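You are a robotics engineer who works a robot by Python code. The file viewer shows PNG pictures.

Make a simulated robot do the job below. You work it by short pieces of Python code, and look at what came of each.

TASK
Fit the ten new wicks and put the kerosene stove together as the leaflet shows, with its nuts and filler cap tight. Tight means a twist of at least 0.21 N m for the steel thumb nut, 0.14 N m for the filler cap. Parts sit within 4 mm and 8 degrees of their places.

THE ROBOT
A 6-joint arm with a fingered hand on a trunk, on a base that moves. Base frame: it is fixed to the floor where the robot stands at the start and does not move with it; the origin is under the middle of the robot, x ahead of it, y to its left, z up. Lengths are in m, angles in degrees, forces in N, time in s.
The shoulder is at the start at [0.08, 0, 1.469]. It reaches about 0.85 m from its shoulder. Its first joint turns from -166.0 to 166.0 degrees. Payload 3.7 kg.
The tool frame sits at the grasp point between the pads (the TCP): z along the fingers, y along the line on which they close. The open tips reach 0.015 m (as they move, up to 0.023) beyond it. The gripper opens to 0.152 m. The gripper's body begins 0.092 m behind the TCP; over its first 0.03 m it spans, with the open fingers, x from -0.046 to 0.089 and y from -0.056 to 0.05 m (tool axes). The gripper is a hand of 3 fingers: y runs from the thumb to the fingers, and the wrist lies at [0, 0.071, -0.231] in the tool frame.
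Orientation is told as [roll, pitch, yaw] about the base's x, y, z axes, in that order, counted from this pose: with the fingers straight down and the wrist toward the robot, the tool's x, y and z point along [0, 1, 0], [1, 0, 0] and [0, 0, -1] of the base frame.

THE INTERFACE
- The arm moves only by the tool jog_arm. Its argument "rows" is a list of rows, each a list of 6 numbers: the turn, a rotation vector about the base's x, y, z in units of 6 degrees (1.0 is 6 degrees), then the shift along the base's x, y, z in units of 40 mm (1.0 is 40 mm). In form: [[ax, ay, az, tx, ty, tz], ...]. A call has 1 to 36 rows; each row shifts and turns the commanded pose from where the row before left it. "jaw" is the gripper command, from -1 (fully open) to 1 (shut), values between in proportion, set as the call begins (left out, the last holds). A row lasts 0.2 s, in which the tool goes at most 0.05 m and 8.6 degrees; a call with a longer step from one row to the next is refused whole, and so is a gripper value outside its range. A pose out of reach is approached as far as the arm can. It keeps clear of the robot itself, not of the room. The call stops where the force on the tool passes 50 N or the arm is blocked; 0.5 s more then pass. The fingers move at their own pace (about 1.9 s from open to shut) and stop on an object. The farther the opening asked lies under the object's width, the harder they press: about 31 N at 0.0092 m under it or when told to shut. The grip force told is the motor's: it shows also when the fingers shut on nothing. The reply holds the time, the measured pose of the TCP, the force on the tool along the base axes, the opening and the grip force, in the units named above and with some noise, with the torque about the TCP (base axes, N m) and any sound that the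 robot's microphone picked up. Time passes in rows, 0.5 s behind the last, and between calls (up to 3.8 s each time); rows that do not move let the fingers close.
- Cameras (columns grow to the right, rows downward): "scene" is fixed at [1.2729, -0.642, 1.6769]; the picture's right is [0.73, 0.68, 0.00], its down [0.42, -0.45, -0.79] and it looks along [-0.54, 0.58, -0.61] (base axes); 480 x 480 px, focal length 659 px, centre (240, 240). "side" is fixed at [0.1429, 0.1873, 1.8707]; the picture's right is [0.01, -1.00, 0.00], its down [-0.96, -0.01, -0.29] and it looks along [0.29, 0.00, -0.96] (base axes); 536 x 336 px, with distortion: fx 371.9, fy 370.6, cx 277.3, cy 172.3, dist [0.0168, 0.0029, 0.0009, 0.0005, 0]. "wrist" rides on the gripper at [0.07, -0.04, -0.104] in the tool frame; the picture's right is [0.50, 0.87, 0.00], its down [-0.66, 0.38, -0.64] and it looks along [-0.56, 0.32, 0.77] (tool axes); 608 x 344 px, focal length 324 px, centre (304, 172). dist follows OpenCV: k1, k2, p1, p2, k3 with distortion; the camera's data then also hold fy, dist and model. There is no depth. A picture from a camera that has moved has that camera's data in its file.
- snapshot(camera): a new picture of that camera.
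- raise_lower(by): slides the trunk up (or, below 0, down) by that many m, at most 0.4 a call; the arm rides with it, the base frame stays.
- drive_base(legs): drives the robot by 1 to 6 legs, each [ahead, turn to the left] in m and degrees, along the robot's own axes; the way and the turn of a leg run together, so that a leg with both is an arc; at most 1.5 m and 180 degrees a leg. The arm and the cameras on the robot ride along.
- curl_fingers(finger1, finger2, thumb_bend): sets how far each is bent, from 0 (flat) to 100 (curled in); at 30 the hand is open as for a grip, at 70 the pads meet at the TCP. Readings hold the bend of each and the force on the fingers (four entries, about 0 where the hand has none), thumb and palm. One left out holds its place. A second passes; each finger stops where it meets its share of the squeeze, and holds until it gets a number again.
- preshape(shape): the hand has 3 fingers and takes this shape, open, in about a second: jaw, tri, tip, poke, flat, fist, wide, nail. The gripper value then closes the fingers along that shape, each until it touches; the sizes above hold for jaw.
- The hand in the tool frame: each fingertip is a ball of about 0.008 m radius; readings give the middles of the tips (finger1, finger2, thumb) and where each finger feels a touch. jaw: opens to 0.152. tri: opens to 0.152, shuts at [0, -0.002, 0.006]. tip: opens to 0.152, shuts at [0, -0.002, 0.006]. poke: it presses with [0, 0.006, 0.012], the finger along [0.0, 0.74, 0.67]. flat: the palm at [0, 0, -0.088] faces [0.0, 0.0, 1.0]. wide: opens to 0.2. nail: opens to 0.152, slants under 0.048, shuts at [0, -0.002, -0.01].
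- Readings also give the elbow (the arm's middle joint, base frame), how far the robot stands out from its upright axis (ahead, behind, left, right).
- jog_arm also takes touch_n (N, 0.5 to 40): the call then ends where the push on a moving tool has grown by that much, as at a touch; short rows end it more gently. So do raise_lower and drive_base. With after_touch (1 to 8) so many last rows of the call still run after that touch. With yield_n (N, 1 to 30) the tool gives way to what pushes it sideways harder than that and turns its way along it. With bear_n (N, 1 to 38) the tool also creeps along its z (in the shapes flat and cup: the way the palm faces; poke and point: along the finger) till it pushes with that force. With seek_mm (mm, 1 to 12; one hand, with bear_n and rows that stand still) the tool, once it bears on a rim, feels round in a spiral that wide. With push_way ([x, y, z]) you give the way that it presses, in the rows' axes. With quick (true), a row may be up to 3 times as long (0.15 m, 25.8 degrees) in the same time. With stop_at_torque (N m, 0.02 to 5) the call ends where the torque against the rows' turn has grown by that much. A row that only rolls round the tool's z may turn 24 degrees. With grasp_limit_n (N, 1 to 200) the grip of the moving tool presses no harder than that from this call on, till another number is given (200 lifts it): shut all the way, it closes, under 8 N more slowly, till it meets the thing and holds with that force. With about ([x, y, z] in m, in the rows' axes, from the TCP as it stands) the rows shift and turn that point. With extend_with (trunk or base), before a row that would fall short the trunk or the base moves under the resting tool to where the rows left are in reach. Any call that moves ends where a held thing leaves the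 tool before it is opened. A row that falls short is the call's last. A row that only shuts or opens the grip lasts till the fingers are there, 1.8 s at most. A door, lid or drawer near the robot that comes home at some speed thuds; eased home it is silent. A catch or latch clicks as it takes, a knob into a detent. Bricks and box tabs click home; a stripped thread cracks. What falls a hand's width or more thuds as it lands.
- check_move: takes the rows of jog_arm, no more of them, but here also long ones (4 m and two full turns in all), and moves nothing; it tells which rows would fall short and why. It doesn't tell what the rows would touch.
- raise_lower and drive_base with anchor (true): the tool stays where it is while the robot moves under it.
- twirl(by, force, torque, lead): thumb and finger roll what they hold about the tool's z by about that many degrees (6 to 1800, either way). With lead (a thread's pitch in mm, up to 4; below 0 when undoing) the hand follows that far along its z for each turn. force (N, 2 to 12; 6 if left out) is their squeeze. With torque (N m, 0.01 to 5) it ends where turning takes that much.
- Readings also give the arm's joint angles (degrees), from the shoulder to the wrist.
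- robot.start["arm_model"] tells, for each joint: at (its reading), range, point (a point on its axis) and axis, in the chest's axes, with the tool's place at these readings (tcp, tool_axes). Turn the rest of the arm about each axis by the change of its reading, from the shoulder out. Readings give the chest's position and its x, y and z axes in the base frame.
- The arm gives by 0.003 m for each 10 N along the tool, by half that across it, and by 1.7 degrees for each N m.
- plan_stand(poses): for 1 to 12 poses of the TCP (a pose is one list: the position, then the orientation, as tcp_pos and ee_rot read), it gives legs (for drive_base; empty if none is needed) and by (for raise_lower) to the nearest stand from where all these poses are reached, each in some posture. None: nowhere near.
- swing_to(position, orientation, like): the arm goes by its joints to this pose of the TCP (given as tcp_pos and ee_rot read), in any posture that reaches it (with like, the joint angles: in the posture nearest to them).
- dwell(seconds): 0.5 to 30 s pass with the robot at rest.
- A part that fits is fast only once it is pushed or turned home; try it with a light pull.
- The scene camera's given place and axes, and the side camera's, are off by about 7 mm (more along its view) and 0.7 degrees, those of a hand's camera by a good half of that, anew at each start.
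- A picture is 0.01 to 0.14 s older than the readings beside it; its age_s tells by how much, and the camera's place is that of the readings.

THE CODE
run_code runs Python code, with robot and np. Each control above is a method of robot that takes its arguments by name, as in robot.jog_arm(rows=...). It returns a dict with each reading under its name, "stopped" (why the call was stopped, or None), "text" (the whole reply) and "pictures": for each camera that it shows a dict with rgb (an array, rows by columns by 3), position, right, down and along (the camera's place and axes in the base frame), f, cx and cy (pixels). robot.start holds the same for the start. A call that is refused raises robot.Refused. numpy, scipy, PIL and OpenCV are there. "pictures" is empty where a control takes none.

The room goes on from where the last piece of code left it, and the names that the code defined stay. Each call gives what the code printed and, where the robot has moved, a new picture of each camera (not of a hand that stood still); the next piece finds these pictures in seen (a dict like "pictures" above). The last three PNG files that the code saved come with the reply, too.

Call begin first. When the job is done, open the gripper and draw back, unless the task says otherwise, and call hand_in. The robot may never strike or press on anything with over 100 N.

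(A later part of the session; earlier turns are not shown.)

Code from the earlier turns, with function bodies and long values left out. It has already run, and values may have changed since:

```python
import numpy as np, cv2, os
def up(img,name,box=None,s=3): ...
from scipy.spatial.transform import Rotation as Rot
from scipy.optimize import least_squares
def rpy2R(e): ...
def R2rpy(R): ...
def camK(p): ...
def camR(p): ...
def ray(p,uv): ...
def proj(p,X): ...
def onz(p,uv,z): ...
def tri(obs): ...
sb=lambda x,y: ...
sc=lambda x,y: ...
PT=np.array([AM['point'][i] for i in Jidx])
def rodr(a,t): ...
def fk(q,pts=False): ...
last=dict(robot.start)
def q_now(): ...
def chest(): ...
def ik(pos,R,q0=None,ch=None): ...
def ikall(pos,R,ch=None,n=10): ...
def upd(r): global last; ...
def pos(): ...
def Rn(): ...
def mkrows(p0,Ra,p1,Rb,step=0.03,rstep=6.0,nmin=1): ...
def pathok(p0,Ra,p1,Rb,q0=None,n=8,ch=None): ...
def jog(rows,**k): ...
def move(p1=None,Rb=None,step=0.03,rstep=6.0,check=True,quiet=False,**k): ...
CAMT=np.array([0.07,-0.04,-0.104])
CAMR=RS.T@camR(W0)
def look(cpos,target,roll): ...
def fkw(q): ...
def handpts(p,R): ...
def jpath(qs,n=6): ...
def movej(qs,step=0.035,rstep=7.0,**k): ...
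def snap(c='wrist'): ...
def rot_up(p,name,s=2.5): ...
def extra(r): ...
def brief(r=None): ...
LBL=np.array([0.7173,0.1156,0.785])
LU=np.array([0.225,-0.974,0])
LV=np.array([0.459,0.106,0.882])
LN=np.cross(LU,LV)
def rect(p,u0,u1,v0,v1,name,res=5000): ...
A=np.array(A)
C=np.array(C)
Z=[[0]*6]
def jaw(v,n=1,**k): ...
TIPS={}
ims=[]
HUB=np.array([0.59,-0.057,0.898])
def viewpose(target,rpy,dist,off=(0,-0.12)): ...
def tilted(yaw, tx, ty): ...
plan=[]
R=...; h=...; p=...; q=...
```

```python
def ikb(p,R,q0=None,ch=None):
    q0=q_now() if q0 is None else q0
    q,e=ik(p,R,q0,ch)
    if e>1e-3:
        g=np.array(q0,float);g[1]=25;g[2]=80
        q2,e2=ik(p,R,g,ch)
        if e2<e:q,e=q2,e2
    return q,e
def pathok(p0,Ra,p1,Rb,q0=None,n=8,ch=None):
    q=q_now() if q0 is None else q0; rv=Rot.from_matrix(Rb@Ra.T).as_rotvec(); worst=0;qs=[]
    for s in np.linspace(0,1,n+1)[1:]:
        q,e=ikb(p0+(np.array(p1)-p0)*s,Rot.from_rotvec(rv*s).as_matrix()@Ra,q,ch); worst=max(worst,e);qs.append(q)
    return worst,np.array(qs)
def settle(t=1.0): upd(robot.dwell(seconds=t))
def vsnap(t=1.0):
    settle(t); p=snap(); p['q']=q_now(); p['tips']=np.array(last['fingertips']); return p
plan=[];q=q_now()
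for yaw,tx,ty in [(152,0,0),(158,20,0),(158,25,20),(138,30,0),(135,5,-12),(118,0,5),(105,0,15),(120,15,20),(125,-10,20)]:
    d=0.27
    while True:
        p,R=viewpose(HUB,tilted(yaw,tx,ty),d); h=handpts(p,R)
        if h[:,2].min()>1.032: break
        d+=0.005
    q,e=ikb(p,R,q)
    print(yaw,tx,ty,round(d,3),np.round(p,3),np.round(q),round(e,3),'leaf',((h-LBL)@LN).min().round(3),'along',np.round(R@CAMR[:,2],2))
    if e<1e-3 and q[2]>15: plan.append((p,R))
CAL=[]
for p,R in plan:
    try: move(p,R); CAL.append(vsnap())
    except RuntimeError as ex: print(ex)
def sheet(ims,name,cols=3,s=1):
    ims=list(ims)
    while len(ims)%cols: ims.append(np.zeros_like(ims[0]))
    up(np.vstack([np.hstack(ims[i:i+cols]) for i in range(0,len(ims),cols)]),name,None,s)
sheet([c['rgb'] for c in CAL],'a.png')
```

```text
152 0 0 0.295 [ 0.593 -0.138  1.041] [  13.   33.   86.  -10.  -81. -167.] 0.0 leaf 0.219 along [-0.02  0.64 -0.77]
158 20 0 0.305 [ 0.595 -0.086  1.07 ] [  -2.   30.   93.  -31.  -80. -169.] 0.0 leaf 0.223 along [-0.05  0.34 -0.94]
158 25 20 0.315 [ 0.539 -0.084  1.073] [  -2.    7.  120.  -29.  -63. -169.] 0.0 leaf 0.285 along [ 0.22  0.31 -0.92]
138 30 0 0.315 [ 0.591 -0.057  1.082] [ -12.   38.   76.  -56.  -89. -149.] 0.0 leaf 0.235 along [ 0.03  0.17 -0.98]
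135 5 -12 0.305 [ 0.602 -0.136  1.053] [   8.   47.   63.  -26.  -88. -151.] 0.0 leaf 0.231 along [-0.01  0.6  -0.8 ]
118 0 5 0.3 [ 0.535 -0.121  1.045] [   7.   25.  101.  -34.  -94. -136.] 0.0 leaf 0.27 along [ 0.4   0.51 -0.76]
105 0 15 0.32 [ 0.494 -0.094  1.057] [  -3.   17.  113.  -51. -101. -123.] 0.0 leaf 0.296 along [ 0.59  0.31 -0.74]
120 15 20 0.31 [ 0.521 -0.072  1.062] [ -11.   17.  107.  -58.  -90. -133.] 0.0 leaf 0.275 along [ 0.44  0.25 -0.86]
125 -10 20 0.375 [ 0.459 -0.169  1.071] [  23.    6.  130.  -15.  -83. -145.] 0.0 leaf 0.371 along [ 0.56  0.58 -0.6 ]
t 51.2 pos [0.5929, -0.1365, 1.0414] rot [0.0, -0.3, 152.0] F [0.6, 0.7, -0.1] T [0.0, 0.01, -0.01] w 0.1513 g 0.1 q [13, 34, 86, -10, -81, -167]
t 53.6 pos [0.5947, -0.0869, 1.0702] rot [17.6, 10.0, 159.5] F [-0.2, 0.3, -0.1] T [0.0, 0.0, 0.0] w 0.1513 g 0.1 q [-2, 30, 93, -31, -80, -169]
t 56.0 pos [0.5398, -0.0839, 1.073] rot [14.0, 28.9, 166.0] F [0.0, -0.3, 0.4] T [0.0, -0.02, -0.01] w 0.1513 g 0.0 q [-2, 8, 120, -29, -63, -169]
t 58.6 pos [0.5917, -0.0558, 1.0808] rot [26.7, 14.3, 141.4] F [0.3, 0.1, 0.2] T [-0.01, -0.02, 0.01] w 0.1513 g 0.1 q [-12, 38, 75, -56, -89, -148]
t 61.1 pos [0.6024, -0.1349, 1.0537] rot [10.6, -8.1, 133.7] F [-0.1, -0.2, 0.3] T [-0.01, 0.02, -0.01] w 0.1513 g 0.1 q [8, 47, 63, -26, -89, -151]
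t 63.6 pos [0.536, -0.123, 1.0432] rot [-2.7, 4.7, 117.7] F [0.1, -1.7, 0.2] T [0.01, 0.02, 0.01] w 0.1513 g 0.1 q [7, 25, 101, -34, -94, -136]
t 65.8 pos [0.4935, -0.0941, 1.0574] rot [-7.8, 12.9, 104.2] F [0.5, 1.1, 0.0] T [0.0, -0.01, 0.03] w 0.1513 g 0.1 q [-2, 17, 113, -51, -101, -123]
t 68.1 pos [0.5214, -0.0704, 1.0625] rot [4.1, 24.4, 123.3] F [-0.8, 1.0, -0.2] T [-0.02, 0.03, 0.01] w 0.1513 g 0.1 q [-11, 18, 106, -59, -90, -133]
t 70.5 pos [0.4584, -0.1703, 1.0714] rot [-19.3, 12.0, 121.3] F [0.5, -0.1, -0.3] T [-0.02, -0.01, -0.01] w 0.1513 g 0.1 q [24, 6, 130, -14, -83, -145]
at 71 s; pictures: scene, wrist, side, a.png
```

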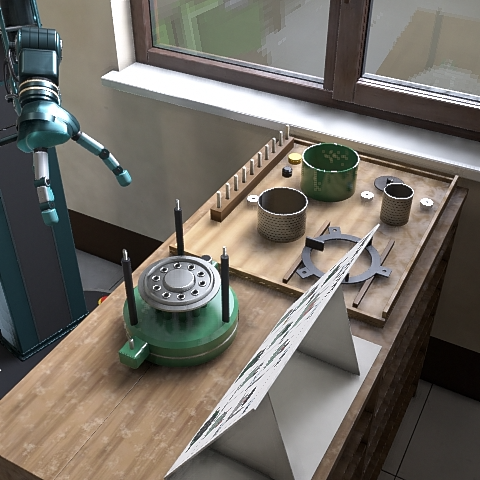

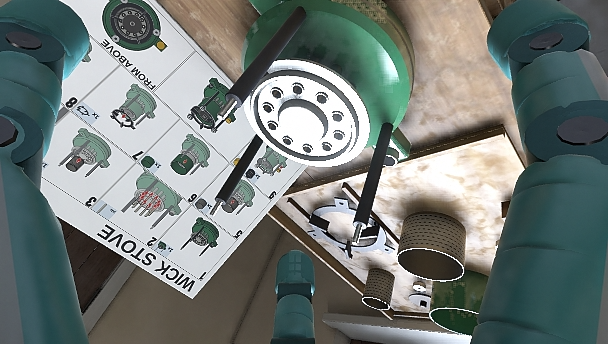

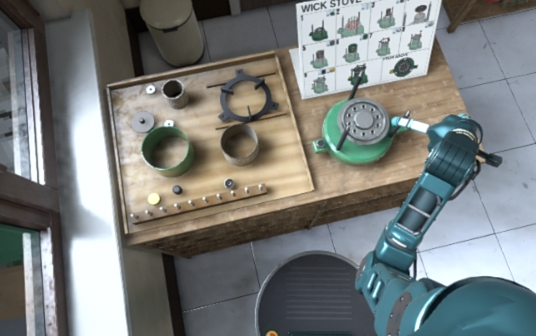

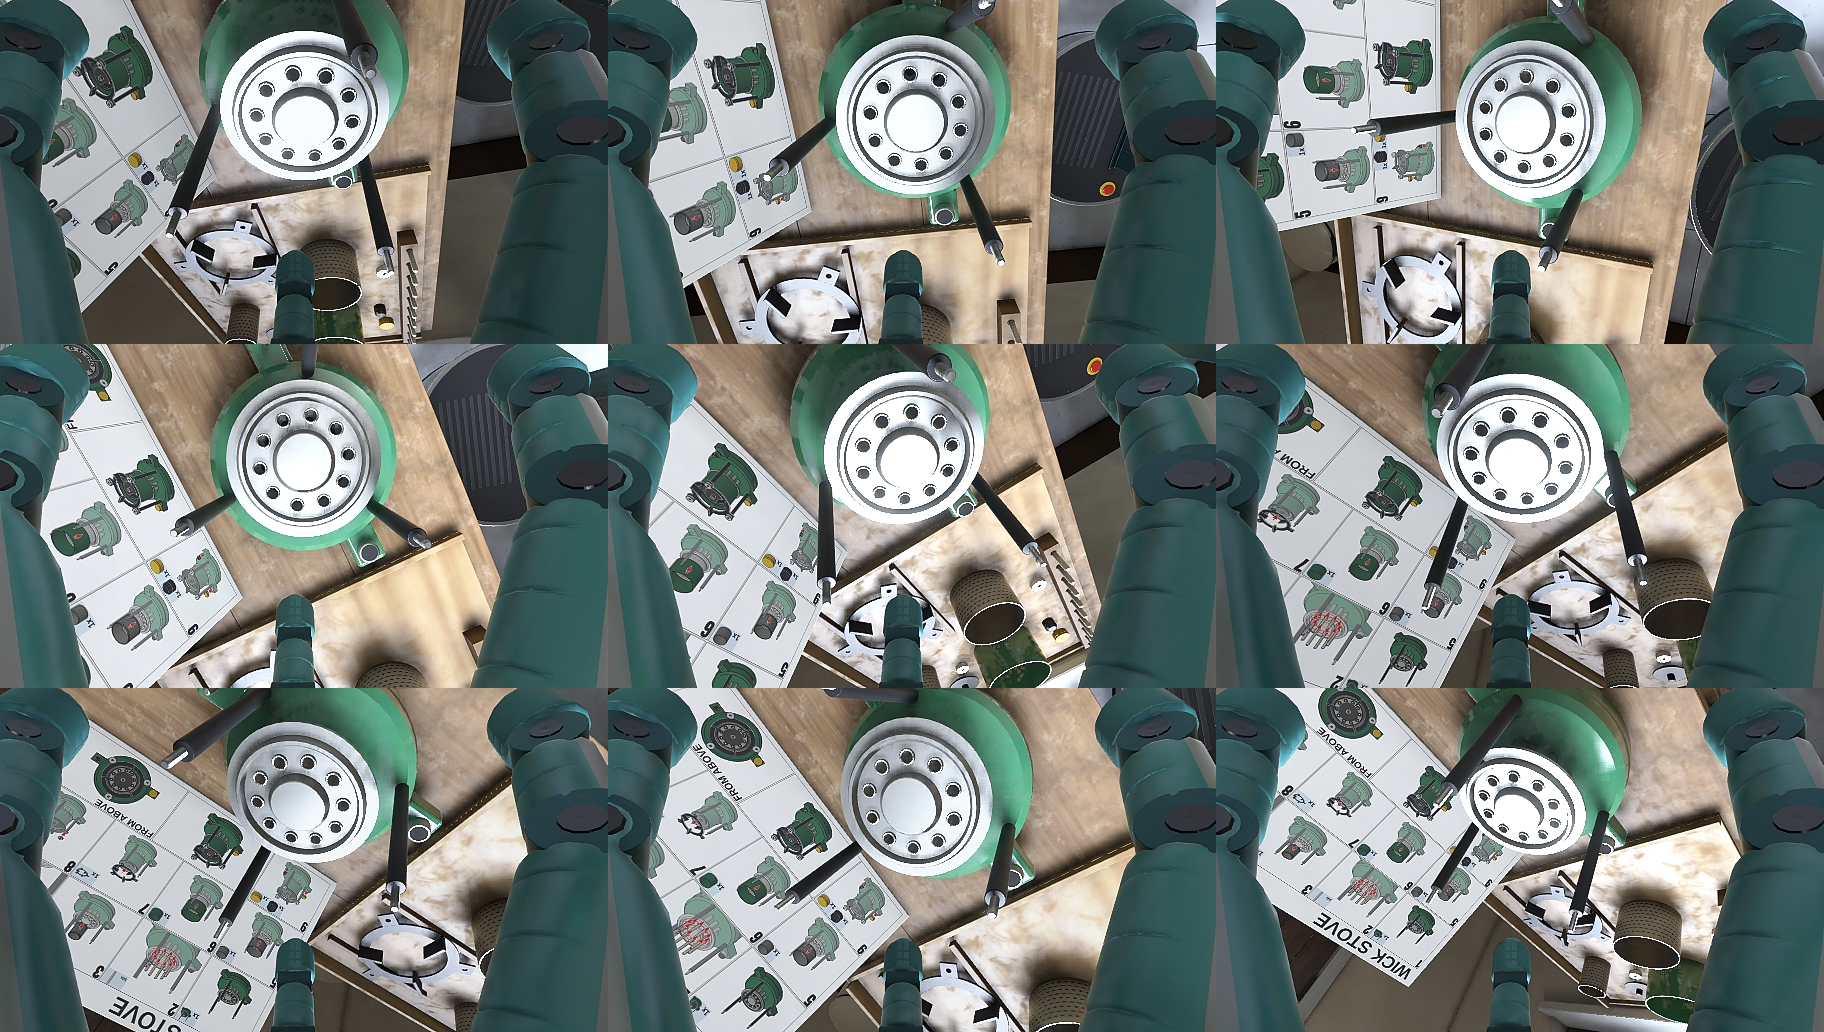

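```python
DCAL=np.zeros(6)
def cc(p,d=None):
    d=DCAL if d is None else d
    R=camR(p); R2=R@Rot.from_rotvec(d[3:6]).as_matrix()
    o=dict(p); o['position']=np.array(p['position'])+R@d[:3]; o['right'],o['down'],o['along']=R2.T
    return o
def planeimg(p,O,U,V,u0,u1,v0,v1,res,img=None,flags=cv2.INTER_CUBIC):
    W=int((u1-u0)*res);H=int((v1-v0)*res)
    R=camR(p);K=camK(p)
    M=K@R.T@np.array([U/res,-V/res,O+U*u0+V*v1-np.array(p['position'])]).T
    return cv2.warpPerspective(p['rgb'] if img is None else img,M,(W,H),flags=flags|cv2.WARP_INVERSE_MAP),M
FM=np.full((344,608),255,np.uint8)
cv2.fillPoly(FM,[np.array([[0,0],[95,0],[95,60],[60,150],[100,344],[0,344]]),np.array([[608,0],[485,0],[485,60],[510,160],[465,344],[608,344]]),np.array([[270,245],[320,245],[320,344],[270,344]])],0)
def tracks(views,O,U,V,box,res=1200,half=14,srch=14,thr=0.85):
    G=[];Ms=[];Mk=[]
    for p in views:
        g,M=planeimg(p,O,U,V,*box,res); g=cv2.GaussianBlur(cv2.cvtColor(g,cv2.COLOR_RGB2GRAY).astype(np.float32),(0,0),1.2)
        m,_=planeimg(p,O,U,V,*box,res,FM,cv2.INTER_NEAREST); G.append(g);Ms.append(M);Mk.append(cv2.erode(m,np.ones((2*half+5,2*half+5),np.uint8),borderValue=0))
    out=[];used=np.zeros(G[0].shape,np.uint8)
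    for r in range(len(views)):
        cs=cv2.goodFeaturesToTrack(G[r],150,0.01,14,mask=cv2.bitwise_and(Mk[r],255-used),blockSize=11)
        if cs is None: continue
        for x,y in cs[:,0].astype(int):
            T=G[r][y-half:y+half+1,x-half:x+half+1]; tr={}
            for j in range(len(views)):
                a=half+srch
                if x<a or y<a or x+a>=G[j].shape[1] or y+a>=G[j].shape[0] or not Mk[j][y,x]: continue
                S=cv2.matchTemplate(G[j][y-a:y+a+1,x-a:x+a+1],T,cv2.TM_CCOEFF_NORMED);_,mx,_,(i0,j0)=cv2.minMaxLoc(S)
                if mx<thr or not(0<i0<2*srch and 0<j0<2*srch): continue
                dx=0.5*(S[j0,i0-1]-S[j0,i0+1])/(S[j0,i0-1]-2*mx+S[j0,i0+1]);dy=0.5*(S[j0-1,i0]-S[j0+1,i0])/(S[j0-1,i0]-2*mx+S[j0+1,i0])
                h=Ms[j]@[x+i0-srch+dx,y+j0-srch+dy,1]; tr[j]=h[:2]/h[2]
            if len(tr)>=4: out.append(tr); cv2.circle(used,(int(x),int(y)),12,255,-1)
    return out
EX,EY,EZ=np.eye(3)
def bundle(views,T,d0,extra_f=False):
    Rs=np.array([camR(p) for p in views]);Ps=np.array([p['position'] for p in views]);f0=views[0]['f']
    ti=np.array([i for i,t in enumerate(T) for j in t]);vi=np.array([j for t in T for j in t]);uv=np.array([t[j] for t in T for j in t])
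    def res(d,ret=False):
        f=f0*(1+d[6]) if extra_f else f0
        R2=Rs@Rot.from_rotvec(d[3:6]).as_matrix();P2=Ps+Rs@d[:3]
        v=np.einsum('nij,nj->ni',R2[vi],np.c_[(uv-[304,172])/f,np.ones(len(uv))]);v/=np.linalg.norm(v,axis=1)[:,None]
        M=np.eye(3)-v[:,:,None]*v[:,None,:];A=np.zeros((len(T),3,3));b=np.zeros((len(T),3))
        np.add.at(A,ti,M);np.add.at(b,ti,np.einsum('nij,nj->ni',M,P2[vi]));X=np.linalg.solve(A,b[:,:,None])[:,:,0]
        c=np.einsum('nji,nj->ni',R2[vi],X[ti]-P2[vi]);e=c[:,:2]/c[:,2:]*f+[304,172]-uv
        return (e,X,ti,vi) if ret else e.ravel()
    r=least_squares(res,np.r_[d0,0] if extra_f else d0,loss='soft_l1',f_scale=0.3,x_scale=0.003)
    return r,*res(r.x,True)
for it in range(2):
    vs=[cc(p) for p in CAL]
    T1=tracks(vs,LBL,LU,LV,(-0.02,0.44,-0.02,0.31)); T2=tracks(vs,np.array([0,0,0.785 if it==0 else ZT]),EX,EY,(0.35,0.8,-0.25,0.4),thr=0.85)
    T=T1+T2
    r,e,X,ti,vi=bundle(CAL,T,DCAL)
    bad=set(ti[np.linalg.norm(e,axis=1)>1.2]); keep=[i for i in range(len(T)) if i not in bad]; n1=sum(i<len(T1) for i in keep); T=[T[i] for i in keep]
    r,e,X,ti,vi=bundle(CAL,T,r.x); DCAL=r.x
    print(len(T1),len(T2),len(T),r.x[:3]*1000,np.degrees(r.x[3:]),e.std(),np.sqrt(np.diag(np.linalg.inv(r.jac.T@r.jac)))*e.std()*1000)
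    XL=X[:n1];c=XL.mean(0);n=np.linalg.svd(XL-c)[2][2];n*=np.sign(n[2]);print('leaf',c,n,((XL-c)@n).std())
    LBL=LBL-n*((LBL-c)@n);LN=n;LU=np.cross(EZ,n);LU/=np.linalg.norm(LU);LV=np.cross(LN,LU)
    print(np.round(np.sort(X[n1:,2]),4)); ZT=np.median(X[n1:,2])
print([np.round(e[vi==j].mean(0),2) for j in range(len(CAL))])
r7,e7,*_=bundle(CAL,T,DCAL,True);print(r7.x*1000,e7.std())
```

```text
146 251 260 [3.9891 2.7609 2.1057] [-0.1153  0.5245 -0.0367] 0.2958750673355651 [0.1916 0.1944 0.582  0.3532 0.4081 0.3535]
leaf [ 0.7853 -0.0048  0.8786] [-0.8507 -0.1935  0.4888] 0.0006677636925318298
[0.77   0.7738 0.7748 0.7751 0.7751 0.7752 0.7756 0.7757 0.776  0.7762 0.7764 0.7769 0.777  0.7771 0.7772 0.7772 0.7776 0.7776 0.7776 0.7779 0.7794 0.7805
 0.7816 0.7827 0.7829 0.783  0.7831 0.7831 0.7831 0.7832 0.7832 0.7833 0.7837 0.7837 0.7837 0.7838 0.7838 0.784  0.7841 0.7841 0.7842 0.7843 0.7843 0.7843
 0.7844 0.7844 0.7845 0.7848 0.785  0.7851 0.7851 0.7852 0.7852 0.7854 0.7855 0.7858 0.7869 0.7875 0.7877 0.7895 0.7895 0.7903 0.7908 0.7912 0.7913 0.7914
 0.7916 0.7917 0.7924 0.793  0.7943 0.7945 0.7947 0.7952 0.7953 0.7954 0.7955 0.7956 0.7961 0.7965 0.7965 0.7966 0.7971 0.7974 0.798  0.7983 0.7983 0.7983
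 0.7985 0.7986 0.7986 0.7991 0.7991 0.7991 0.7992 0.7994 0.7997 0.7997 0.7998 0.7999 0.7999 0.7999 0.8004 0.8007 0.8008 0.8019 0.8021 0.8023 0.8031 0.8039
 0.804  0.8051 0.807  0.8084 0.8092 0.8094 0.8101 0.8106 0.8121 0.8129 0.8145 0.8164 0.8165 0.8169 0.8177 0.8182 0.8235 0.8245 0.8425]
125 254 242 [4.1674 2.7033 2.0665] [-0.123   0.4991 -0.0211] 0.304466742508491 [0.2108 0.2072 0.6174 0.3744 0.4414 0.3709]
leaf [ 0.7872 -0.0053  0.8817] [-0.8504 -0.1923  0.4897] 0.0006772116367999587
[0.7739 0.7748 0.7753 0.7753 0.7753 0.7755 0.7758 0.776  0.7764 0.7766 0.7769 0.777  0.777  0.7773 0.7774 0.7776 0.7779 0.7793 0.7805 0.7821 0.7822 0.7823
 0.7829 0.7829 0.783  0.7831 0.7831 0.7831 0.7831 0.7831 0.7831 0.7833 0.7836 0.7836 0.7837 0.7839 0.7841 0.7842 0.7844 0.7845 0.7846 0.7847 0.7847 0.7848
 0.7848 0.7849 0.7849 0.785  0.785  0.7852 0.7853 0.7856 0.786  0.7863 0.7864 0.7866 0.7874 0.7881 0.7891 0.7897 0.7903 0.7904 0.7907 0.791  0.7914 0.7917
 0.7924 0.7927 0.7933 0.7934 0.7937 0.7942 0.7947 0.7948 0.7953 0.7958 0.7959 0.7961 0.7963 0.7966 0.7967 0.7968 0.7969 0.7977 0.7977 0.7983 0.7985 0.7988
 0.7989 0.7989 0.7991 0.7992 0.7994 0.7994 0.7994 0.7995 0.7996 0.7997 0.7999 0.7999 0.8    0.8    0.8017 0.8032 0.804  0.8045 0.8052 0.8056 0.8074 0.8077
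 0.8082 0.8104 0.8112 0.8116 0.8119 0.813  0.8131 0.8139 0.8153 0.8159 0.8179 0.818  0.8183 0.8196 0.821  0.8218 0.8239 0.8246 0.8335]
[array([-0.06,  0.35]), array([ 0.32, -0.46]), array([-0.21,  0.14]), array([ 0.06, -0.16]), array([-0.02, -0.11]), array([-0.26,  0.08]), array([0.14, 0.11]), array([0.11, 0.06]), array([ 0.06, -0.19])]
[ 4.267   2.8866  2.0413 -2.6311  8.7058 -0.0983 -7.8591] 0.3008537386609641
at 71 s; pictures: none, as the robot has not moved
```

```python
vs=[cc(p) for p in CAL]
def top(p,c,half,z=None,res=4000):
    z=c[2] if z is None else z
    # picture: right = -y, up = +x
    return planeimg(p,np.array([c[0],c[1],z]),-EY,EX,-half,half,-half,half,res)[0]
sheet([top(vs[i],HUB,0.075,0.89) for i in (0,1,3,5,6,7)],'a.png')
up(CAL[6]['rgb'],'b.png',(215,20,440,190),6)
```

```text
at 71 s; pictures: a.png, b.png
```

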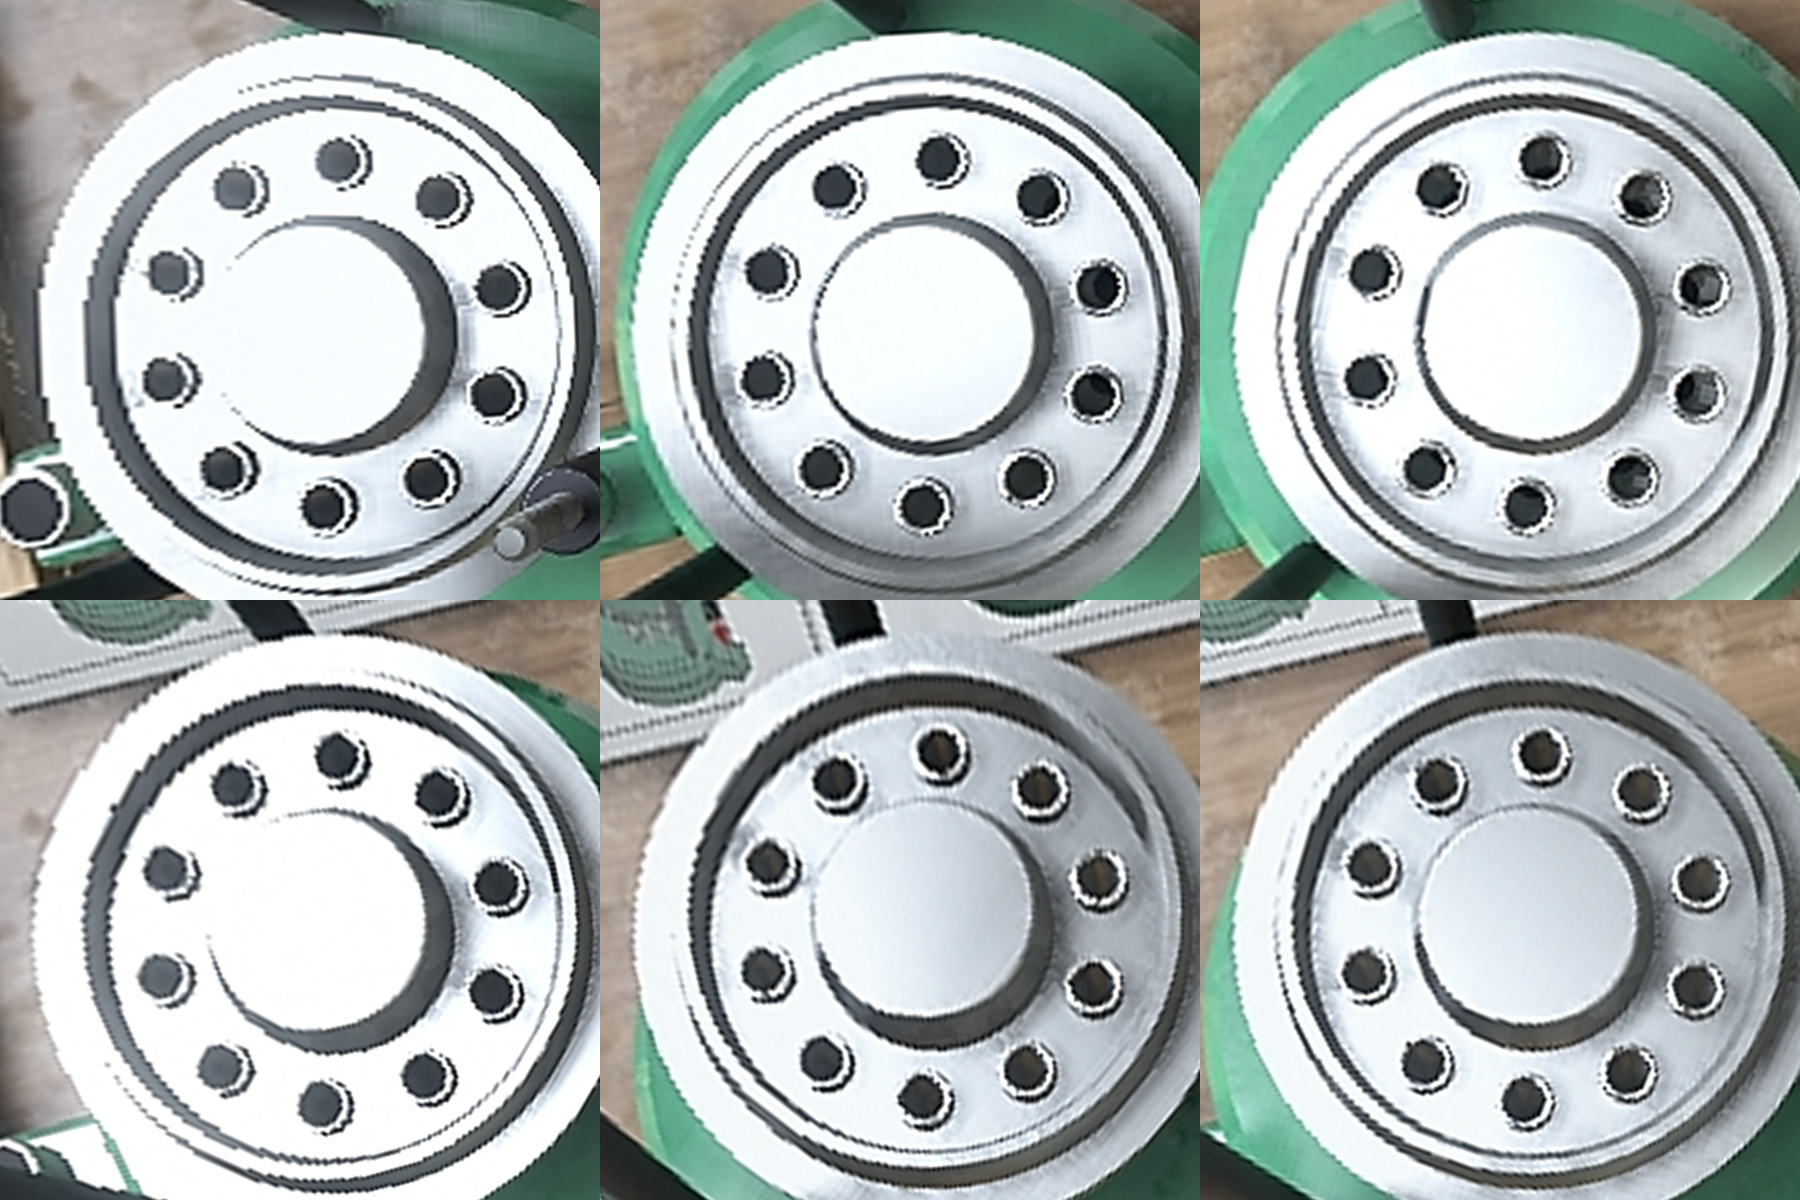

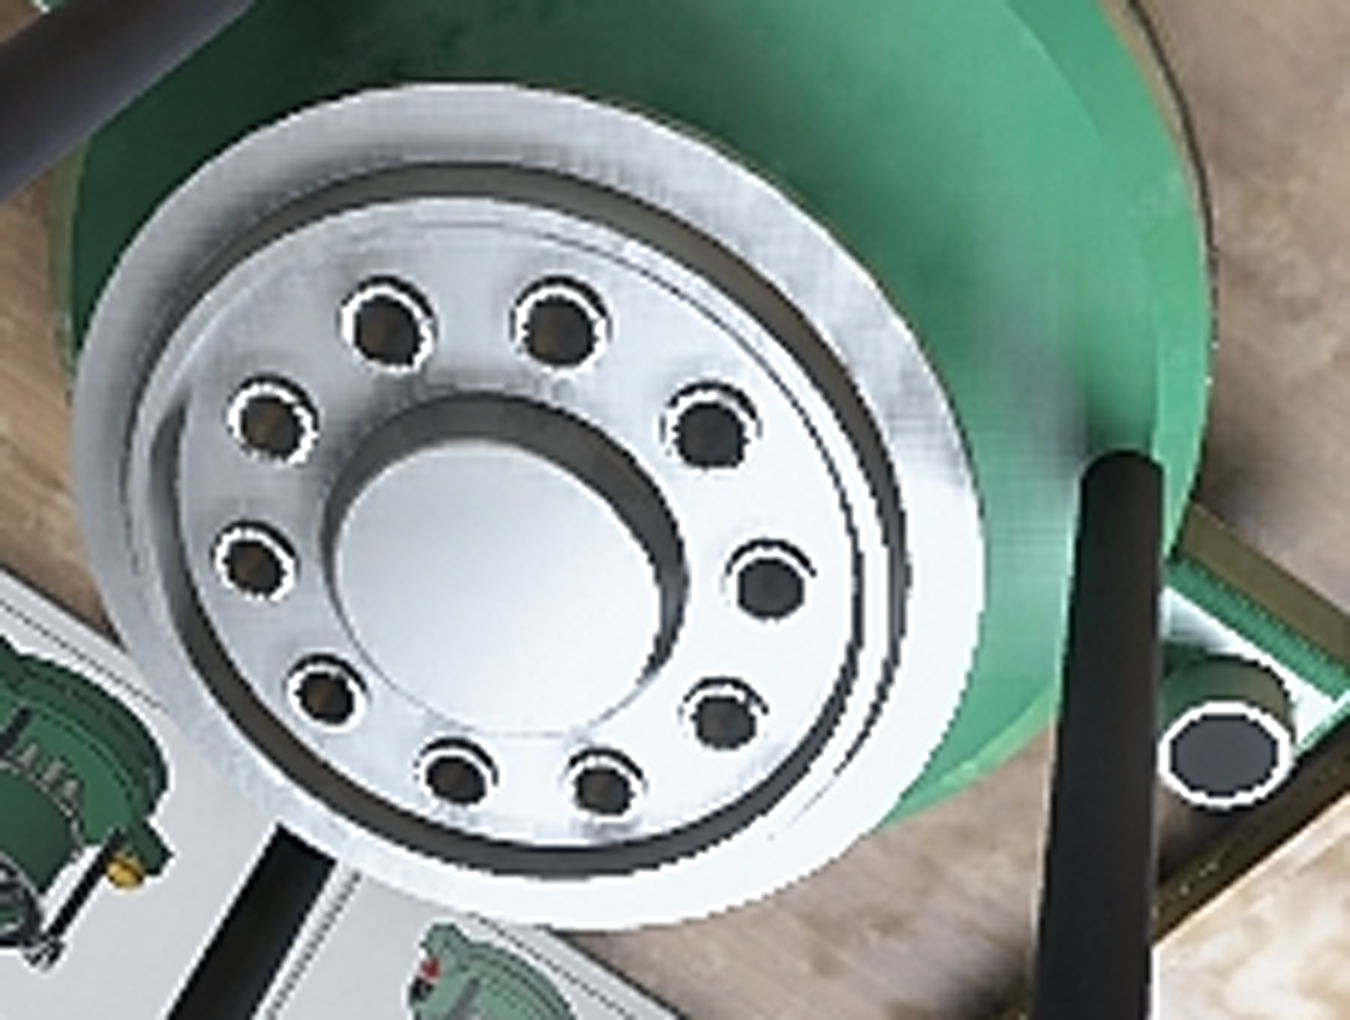

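```python
def holeobs(p,pts,rad=0.0048):
    out={}
    for k,c in enumerate(pts):
        res=8000;half=0.009
        g,M=planeimg(p,np.array(c),-EY,EX,-half,half,-half,half,res); g=g.astype(np.float32).mean(2)
        n=int(2*0.0062*res)|1; yy,xx=np.mgrid[:n,:n]-n//2; rr=np.hypot(xx,yy)/res
        T=np.clip((rr-rad)/0.001+0.5,0,1).astype(np.float32); mk=(rr<0.006).astype(np.float32); Tm=(T-(T*mk).sum()/mk.sum())*mk
        S=cv2.matchTemplate(g,Tm.astype(np.float32),cv2.TM_CCORR);_,mx,_,(i0,j0)=cv2.minMaxLoc(S)
        if mx/(Tm**2).sum()<60 or not(0<i0<S.shape[1]-1 and 0<j0<S.shape[0]-1): continue
        h=M@[i0+n//2,j0+n//2,1]; out[k]=h[:2]/h[2]
    return out
def ring(x): 
    a=np.radians(x[4]+36*np.arange(10)); return np.c_[x[0]+x[3]*np.cos(a),x[1]+x[3]*np.sin(a),np.full(10,x[2])]
RING=np.array([0.5815,-0.0655,0.892,0.0435,-2.5])
for it in range(2):
    obs=[holeobs(p,ring(RING)) for p in vs]
    def f(x):
        Pn=ring(x);return np.concatenate([(proj(p,Pn[list(o)])-np.array(list(o.values()))).ravel() for p,o in zip(vs,obs) if o])
    r=least_squares(f,RING,loss='soft_l1',f_scale=0.4,x_scale=[.01,.01,.01,.01,10]);RING=r.x;print(RING,r.fun.std(),[len(o) for o in obs])
HOLES=ring(RING)
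for p,o in zip(vs,obs): print(np.mean([onz(p,o[k],RING[2])-HOLES[k] for k in o],0)*1000)
C0=RING[:3].copy()
def mark(p,pts,half=22,s=8,col=(255,0,0)):
    out=[]
    for X in pts:
        u,v=proj(p,X)[0]; 
        M=np.array([[1/s,0,u-half],[0,1/s,v-half]]); im=cv2.warpAffine(p['rgb'],M,(2*half*s,2*half*s),flags=cv2.INTER_CUBIC|cv2.WARP_INVERSE_MAP)
        cv2.drawMarker(im,(half*s,half*s),col,cv2.MARKER_CROSS,14,1); out.append(im)
    return out
def postpts(z,r=0.1,a0=15.5): return [np.array([C0[0]+r*np.cos(np.radians(a)),C0[1]+r*np.sin(np.radians(a)),z]) for a in (a0,a0+120,a0+240)]
ims=[]
for k in range(3):
    for i in (0,1,3,5,6): ims+=mark(vs[i],[postpts(0.995)[k]])
sheet(ims,'a.png',5)
```

```text
[ 0.5816 -0.0653  0.8927  0.043  -2.6391] 0.5405667511326785 [10, 10, 10, 10, 10, 10, 10, 10, 10]
[ 0.5816 -0.0654  0.8926  0.043  -2.6299] 0.5094524181584328 [10, 10, 10, 10, 10, 10, 10, 10, 10]
[-0.2118 -1.1563  0.    ]
[0.0627 0.2027 0.    ]
[-0.6279 -0.1363  0.    ]
[0.1281 0.4523 0.    ]
[-0.0639 -0.3245  0.    ]
[-0.3688 -0.1288  0.    ]
[0.5607 0.0805 0.    ]
[0.2961 0.271  0.    ]
[0.571  0.6738 0.    ]
at 71 s; pictures: a.png
```

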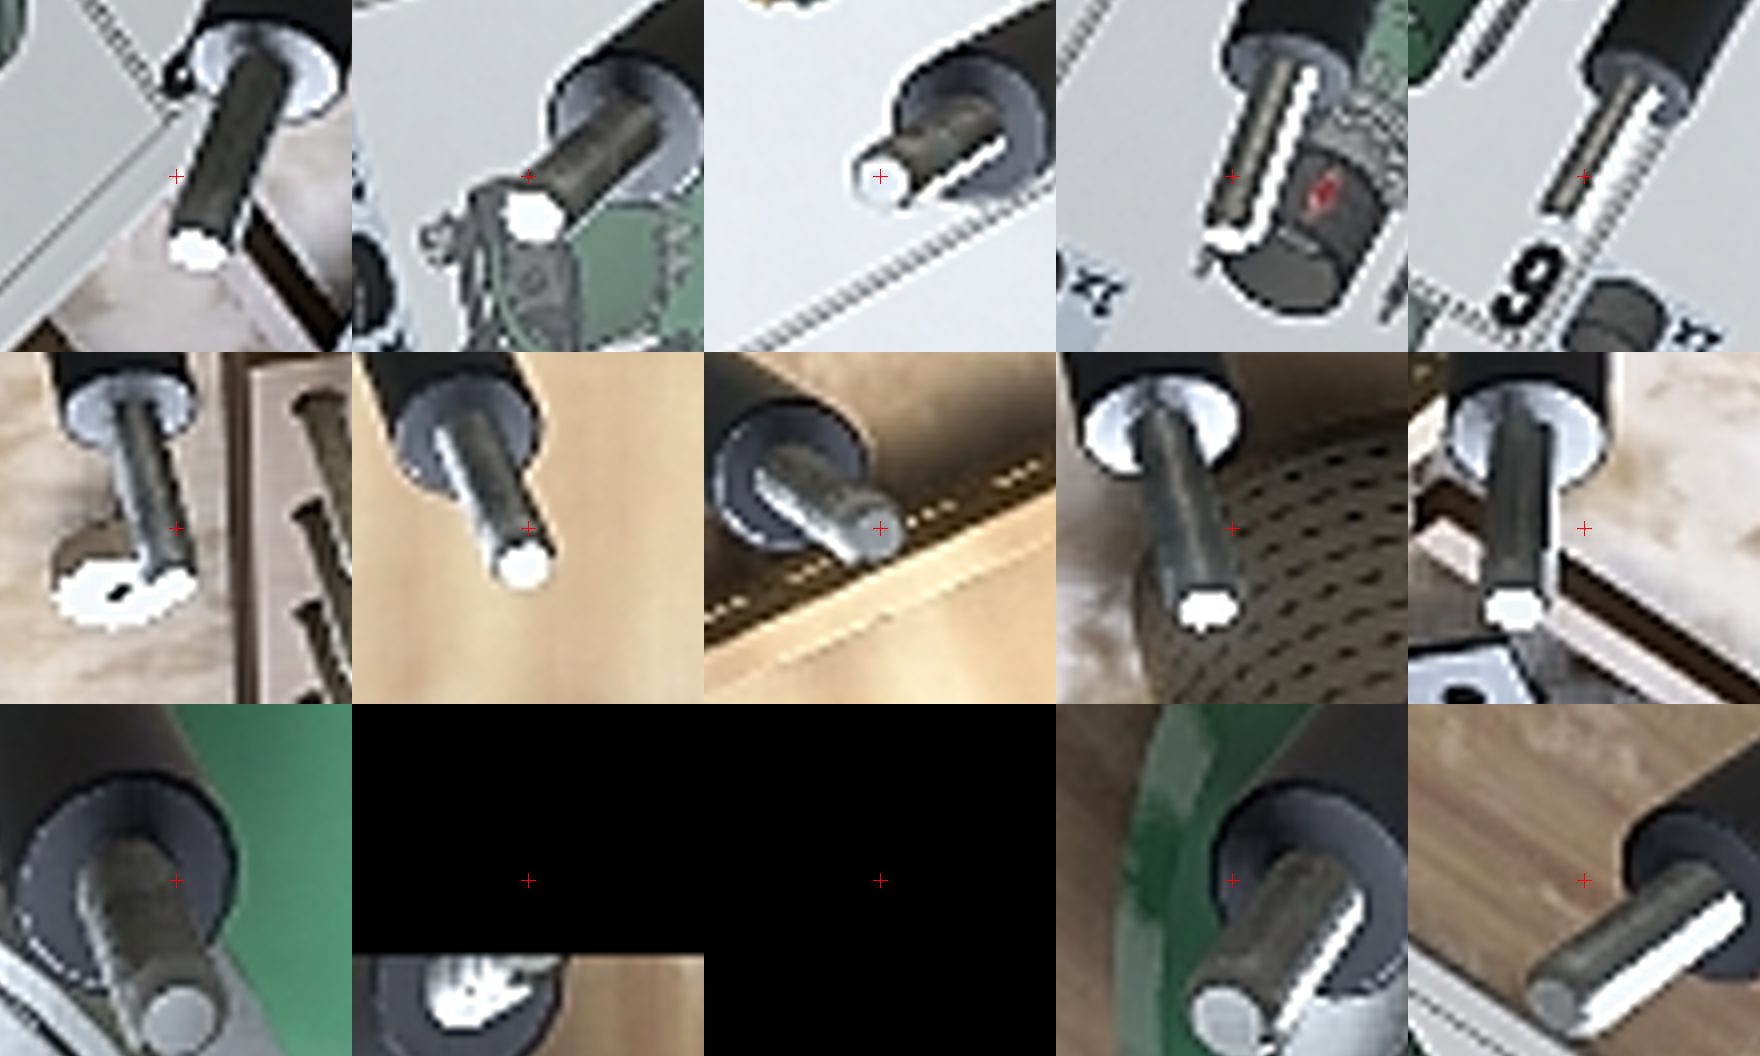

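```python
def unmark(p,X,xy,half=22,s=8):
    u,v=proj(p,X)[0]; n=2*half*s
    return (u-half+(xy[0]%n)/s, v-half+(xy[1]%n)/s)
vi_=(0,1,3,5,6)
tips=[[(197,248),(532,216),(882,179),(1230,240),(1560,218)],[(168,581),(522,568),(876,532),(1207,609),(1513,608)],[(180,1018),None,None,(1228,1016),(1556,999)]]
shs=[[(264,74),(627,128),(975,124),(1291,73),(1638,90)],[(130,413),(466,441),(790,474),(1162,426),(1528,438)],[(128,880),None,None,(1317,888),(1713,893)]]
POST=[];SHO=[]
for k in range(3):
    for L,out in((tips,POST),(shs,SHO)):
        X,e=tri([(vs[i],unmark(vs[i],postpts(0.995)[k],xy)) for i,xy in zip(vi_,L[k]) if xy]); out.append(X)
        d=X-C0; print(k,X,e,np.hypot(*d[:2]),np.degrees(np.arctan2(d[1],d[0])))
POST=np.array(POST);SHO=np.array(SHO);print(POST.mean(0),SHO.mean(0))
```

```text
0 [ 0.6737 -0.0396  1.004 ] [0.0005, 0.0005, 0.0002, 0.0005, 0.0006] 0.09561971792642306 15.621921942039886
0 [ 0.6735 -0.0396  0.9842] [0.0003, 0.0005, 0.0003, 0.0003, 0.0003] 0.09544313264548046 15.623700600642994
1 [0.5139 0.0018 1.0043] [0.0012, 0.0008, 0.0001, 0.0005, 0.0007] 0.0953724550411203 135.21372388065438
1 [0.5137 0.002  0.9842] [0.001, 0.0009, 0.0001, 0.0004, 0.0007] 0.09564605994019958 135.20083764807347
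2 [ 0.5574 -0.1575  1.0048] [0.0005, 0.0002, 0.0006] 0.09526674453016577 -104.70319585688323
2 [ 0.5574 -0.1574  0.9842] [0.0007, 0.0001, 0.0009] 0.09522809440020107 -104.73071894464964
[ 0.5817 -0.0651  1.0044] [ 0.5815 -0.065   0.9842]
at 71 s; pictures: none, as the robot has not moved
```

```python
ZT=0.776
ims=[top(vs[i],[0.5,0.05,ZT],0.3,res=1000) for i in (1,2,3)]
sheet(ims,'a.png')
print(robot.plan_stand(poses=[[0.72,0.59,0.80,0,0,-170]]))
print(robot.plan_stand(poses=[[0.72,0.59,0.80,0,0,175]]))
print(np.linalg.norm(np.array(fk([0,90,2,0,0,0],True))[4]-PT[1]))
```

```text
{'stopped': None, 'text': 'legs: None\nby: None', 'legs': None, 'by': None, 'pictures': {}}
{'stopped': None, 'text': 'legs: None\nby: None', 'legs': None, 'by': None, 'pictures': {}}
0.6041355198982635
at 71 s; pictures: scene, wrist, side, a.png
```

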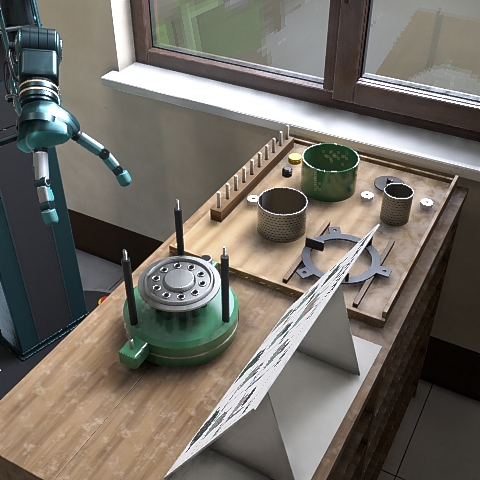

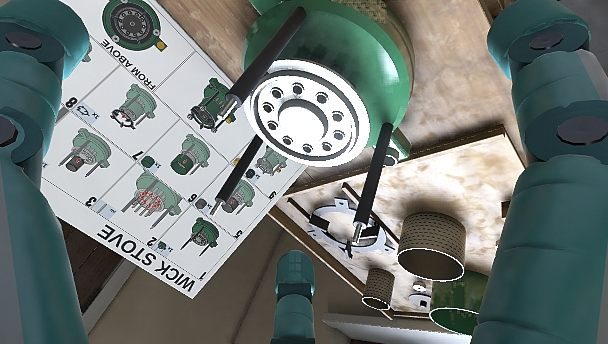

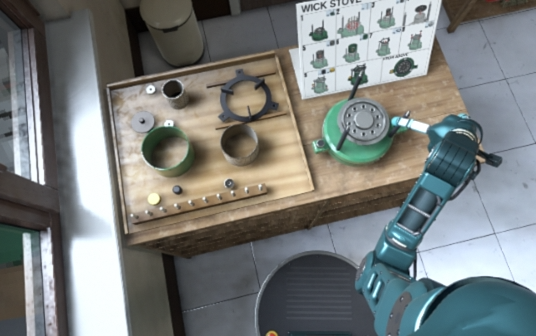

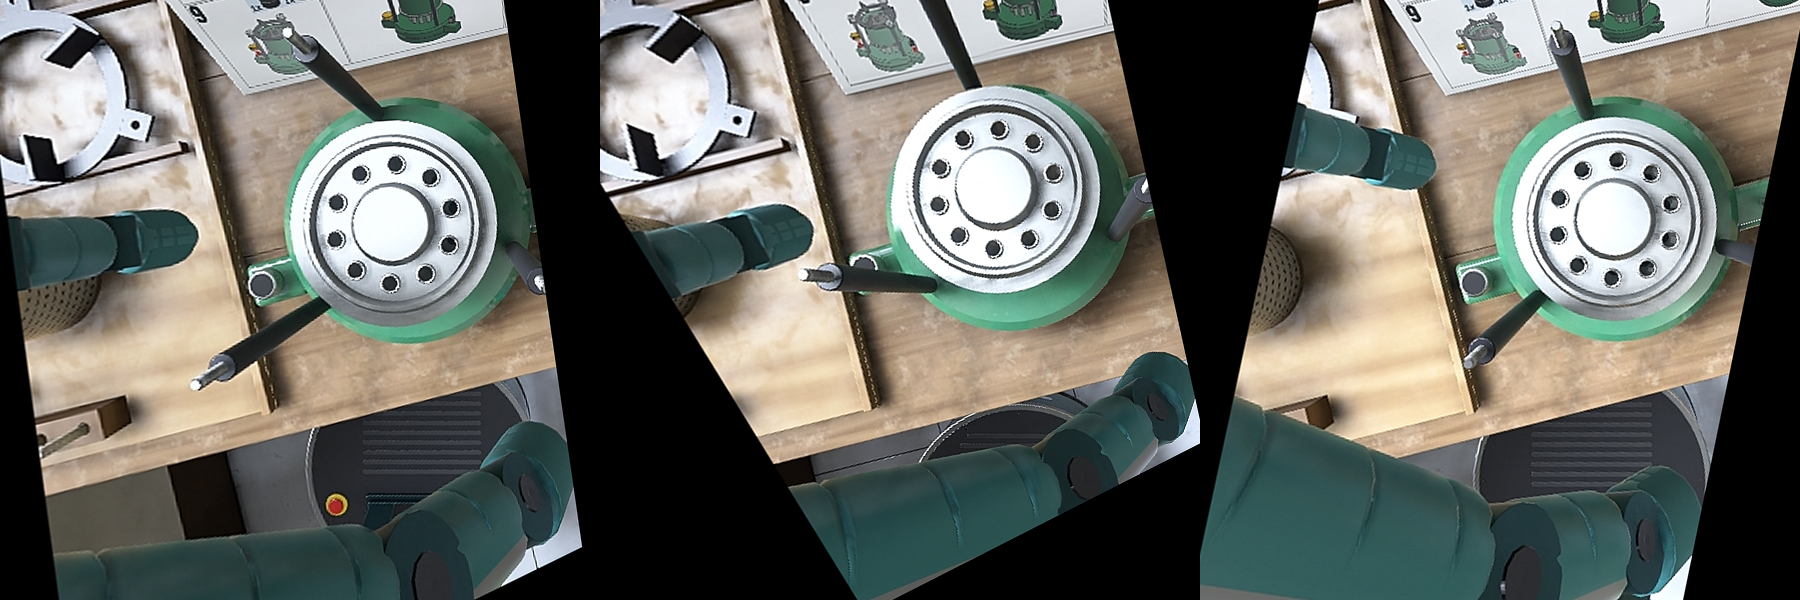

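```python
move([0.47,-0.10,1.07],rpy2R([0,0,145]))
move([0.47,0.20,1.06],rpy2R([0,0,170]))
upd(robot.raise_lower(by=-0.12,anchor=True));brief()
SUR=[]
plan=[];q=q_now()
for tg,yaw,tx,ty,d in [((0.385,0.28,0.83),178,0,0,0.24),((0.385,0.28,0.83),170,25,-10,0.24),((0.35,0.43,0.83),195,15,-10,0.24),((0.32,0.53,0.83),205,10,10,0.24),((0.34,0.48,0.83),165,10,15,0.26),((0.38,0.32,0.83),150,0,15,0.26),((0.55,0.45,0.82),170,10,15,0.33),((0.62,0.32,0.82),160,10,15,0.30)]:
    p,R=viewpose(tg,tilted(yaw,tx,ty),d); h=handpts(p,R)
    q,e=ikb(p,R,q)
    print(yaw,tx,ty,round(d,3),np.round(p,3),np.round(q),round(e,3),'minz',h[:,2].min().round(3),'along',np.round(R@CAMR[:,2],2))
    plan.append((p,R,e))
```

```text
t 73.1 pos [0.4708, -0.0994, 1.0691] rot [-0.1, -0.2, 145.2] F [-0.4, 0.8, 0.5] T [-0.01, 0.0, -0.01] w 0.1513 g 0.0 q [10, 18, 121, -16, -102, -164]
t 75.8 pos [0.4692, 0.1977, 1.06] rot [0.0, 0.0, 169.8] F [0.5, -0.4, 0.7] T [-0.04, 0.0, 0.02] w 0.1513 g 0.0 q [-34, 23, 109, -27, -100, -149]
t 77.6 pos [0.4691, 0.1981, 1.0604] rot [-0.1, -0.1, 169.7] F [-0.4, 0.5, -0.4] T [0.01, 0.02, -0.01] w 0.1513 g 0.0 q [-34, 33, 115, -29, -114, -156] out of reach, approached as far as the arm can: row 1
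178 0 0 0.24 [0.409 0.236 0.927] [ -43.   14.  111.  -27.  -94. -145.] 0.0 minz 0.92 along [-0.3   0.57 -0.77]
170 25 -10 0.24 [0.403 0.281 0.938] [ -57.   33.   75.  -53. -105. -137.] 0.0 minz 0.897 along [-0.22  0.2  -0.96]
195 15 -10 0.24 [0.379 0.425 0.935] [ -66.   44.   58.  -40.  -87. -138.] 0.0 minz 0.908 along [-0.4   0.21 -0.9 ]
205 10 10 0.24 [0.338 0.498 0.933] [ -73.   34.   74.  -41.  -72. -134.] 0.0 minz 0.913 along [-0.34  0.4  -0.85]
165 10 15 0.26 [0.323 0.432 0.949] [ -77.   35.   74.  -60. -101. -107.] 0.0 minz 0.929 along [ 0.06  0.54 -0.84]
150 0 15 0.26 [0.351 0.259 0.94 ] [ -63.   10.  114.  -57. -107. -111.] 0.0 minz 0.915 along [ 0.2   0.64 -0.74]
170 10 15 0.33 [0.532 0.37  1.001] [ -51.   42.   72.  -49.  -81. -127.] 0.0 minz 0.981 along [ 0.01  0.54 -0.84]
160 10 15 0.3 [0.593 0.257 0.975] [ -39.   38.   74.  -48.  -78. -128.] 0.0 minz 0.955 along [ 0.11  0.53 -0.84]
at 78 s; pictures: scene, wrist, side
```

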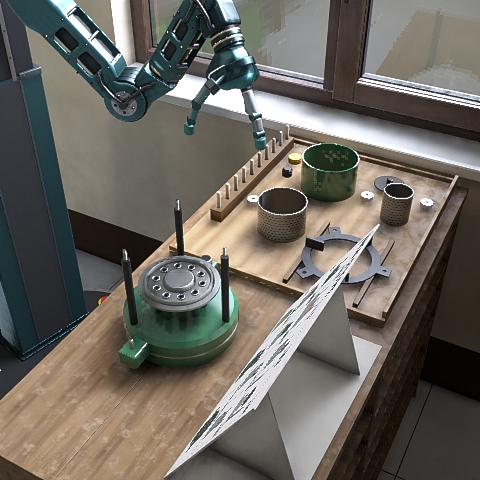

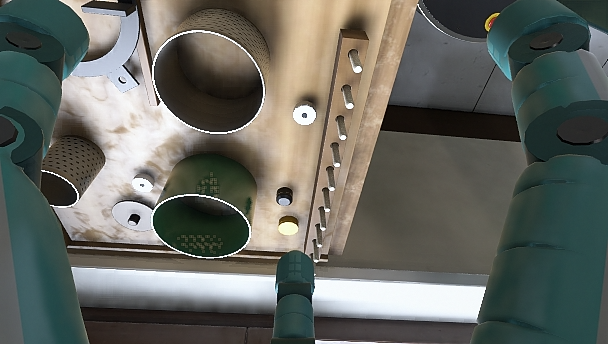

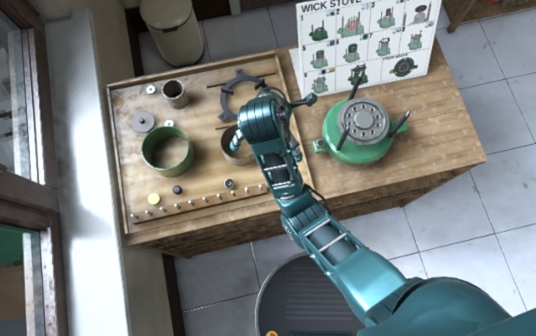

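```python
print(last['chest position'])
SUR=[vsnap(1.5)]
for p,R,e in plan:
    try: move(p+[0,0,0.005],R); SUR.append(vsnap(1.5))
    except RuntimeError as ex: print(ex)
sheet([c['rgb'] for c in SUR],'a.png')
```

```text
[0.0006, -0.0003, 1.3562]
t 80.5 pos [0.408, 0.2367, 0.9312] rot [0.1, 0.1, 178.2] F [1.3, -0.1, 0.9] T [0.01, 0.02, -0.01] w 0.1513 g 0.0 q [-43, 15, 112, -27, -95, -146]
t 83.4 pos [0.4014, 0.2816, 0.9424] rot [26.6, 4.2, 169.1] F [-0.1, 0.5, -0.6] T [0.0, -0.01, 0.0] w 0.1513 g 0.0 q [-57, 33, 76, -53, -106, -138]
t 86.4 pos [0.3791, 0.4259, 0.9406] rot [18.2, -1.0, -166.4] F [0.3, 0.8, -0.7] T [0.0, 0.03, -0.01] w 0.1513 g 0.0 q [-66, 44, 59, -40, -88, -139]
t 89.3 pos [0.3372, 0.4991, 0.9384] rot [4.0, 13.9, -153.5] F [0.0, -0.1, -0.3] T [0.03, -0.01, -0.01] w 0.1513 g 0.0 q [-73, 34, 75, -41, -73, -135]
t 92.6 pos [0.324, 0.4319, 0.9548] rot [0.9, 17.7, 166.3] F [-0.4, -0.3, 0.1] T [-0.02, 0.02, 0.05] w 0.1513 g 0.0 q [-77, 35, 76, -60, -102, -108]
t 95.8 pos [0.3503, 0.2568, 0.9455] rot [-7.4, 12.7, 148.9] F [0.2, -0.9, 0.5] T [0.02, 0.0, -0.01] w 0.1513 g 0.0 q [-62, 11, 115, -57, -108, -113]
t 99.6 pos [0.5331, 0.3703, 1.006] rot [1.6, 17.9, 171.8] F [-0.3, -0.4, 0.0] T [0.0, 0.0, -0.02] w 0.1513 g 0.0 q [-51, 42, 72, -49, -81, -128]
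t 102.6 pos [0.593, 0.2568, 0.9787] rot [1.4, 17.9, 161.5] F [0.3, 0.0, 0.3] T [-0.02, -0.03, 0.02] w 0.1513 g 0.1 q [-38, 38, 76, -47, -78, -129]
at 104 s; pictures: scene, wrist, side, a.png
```

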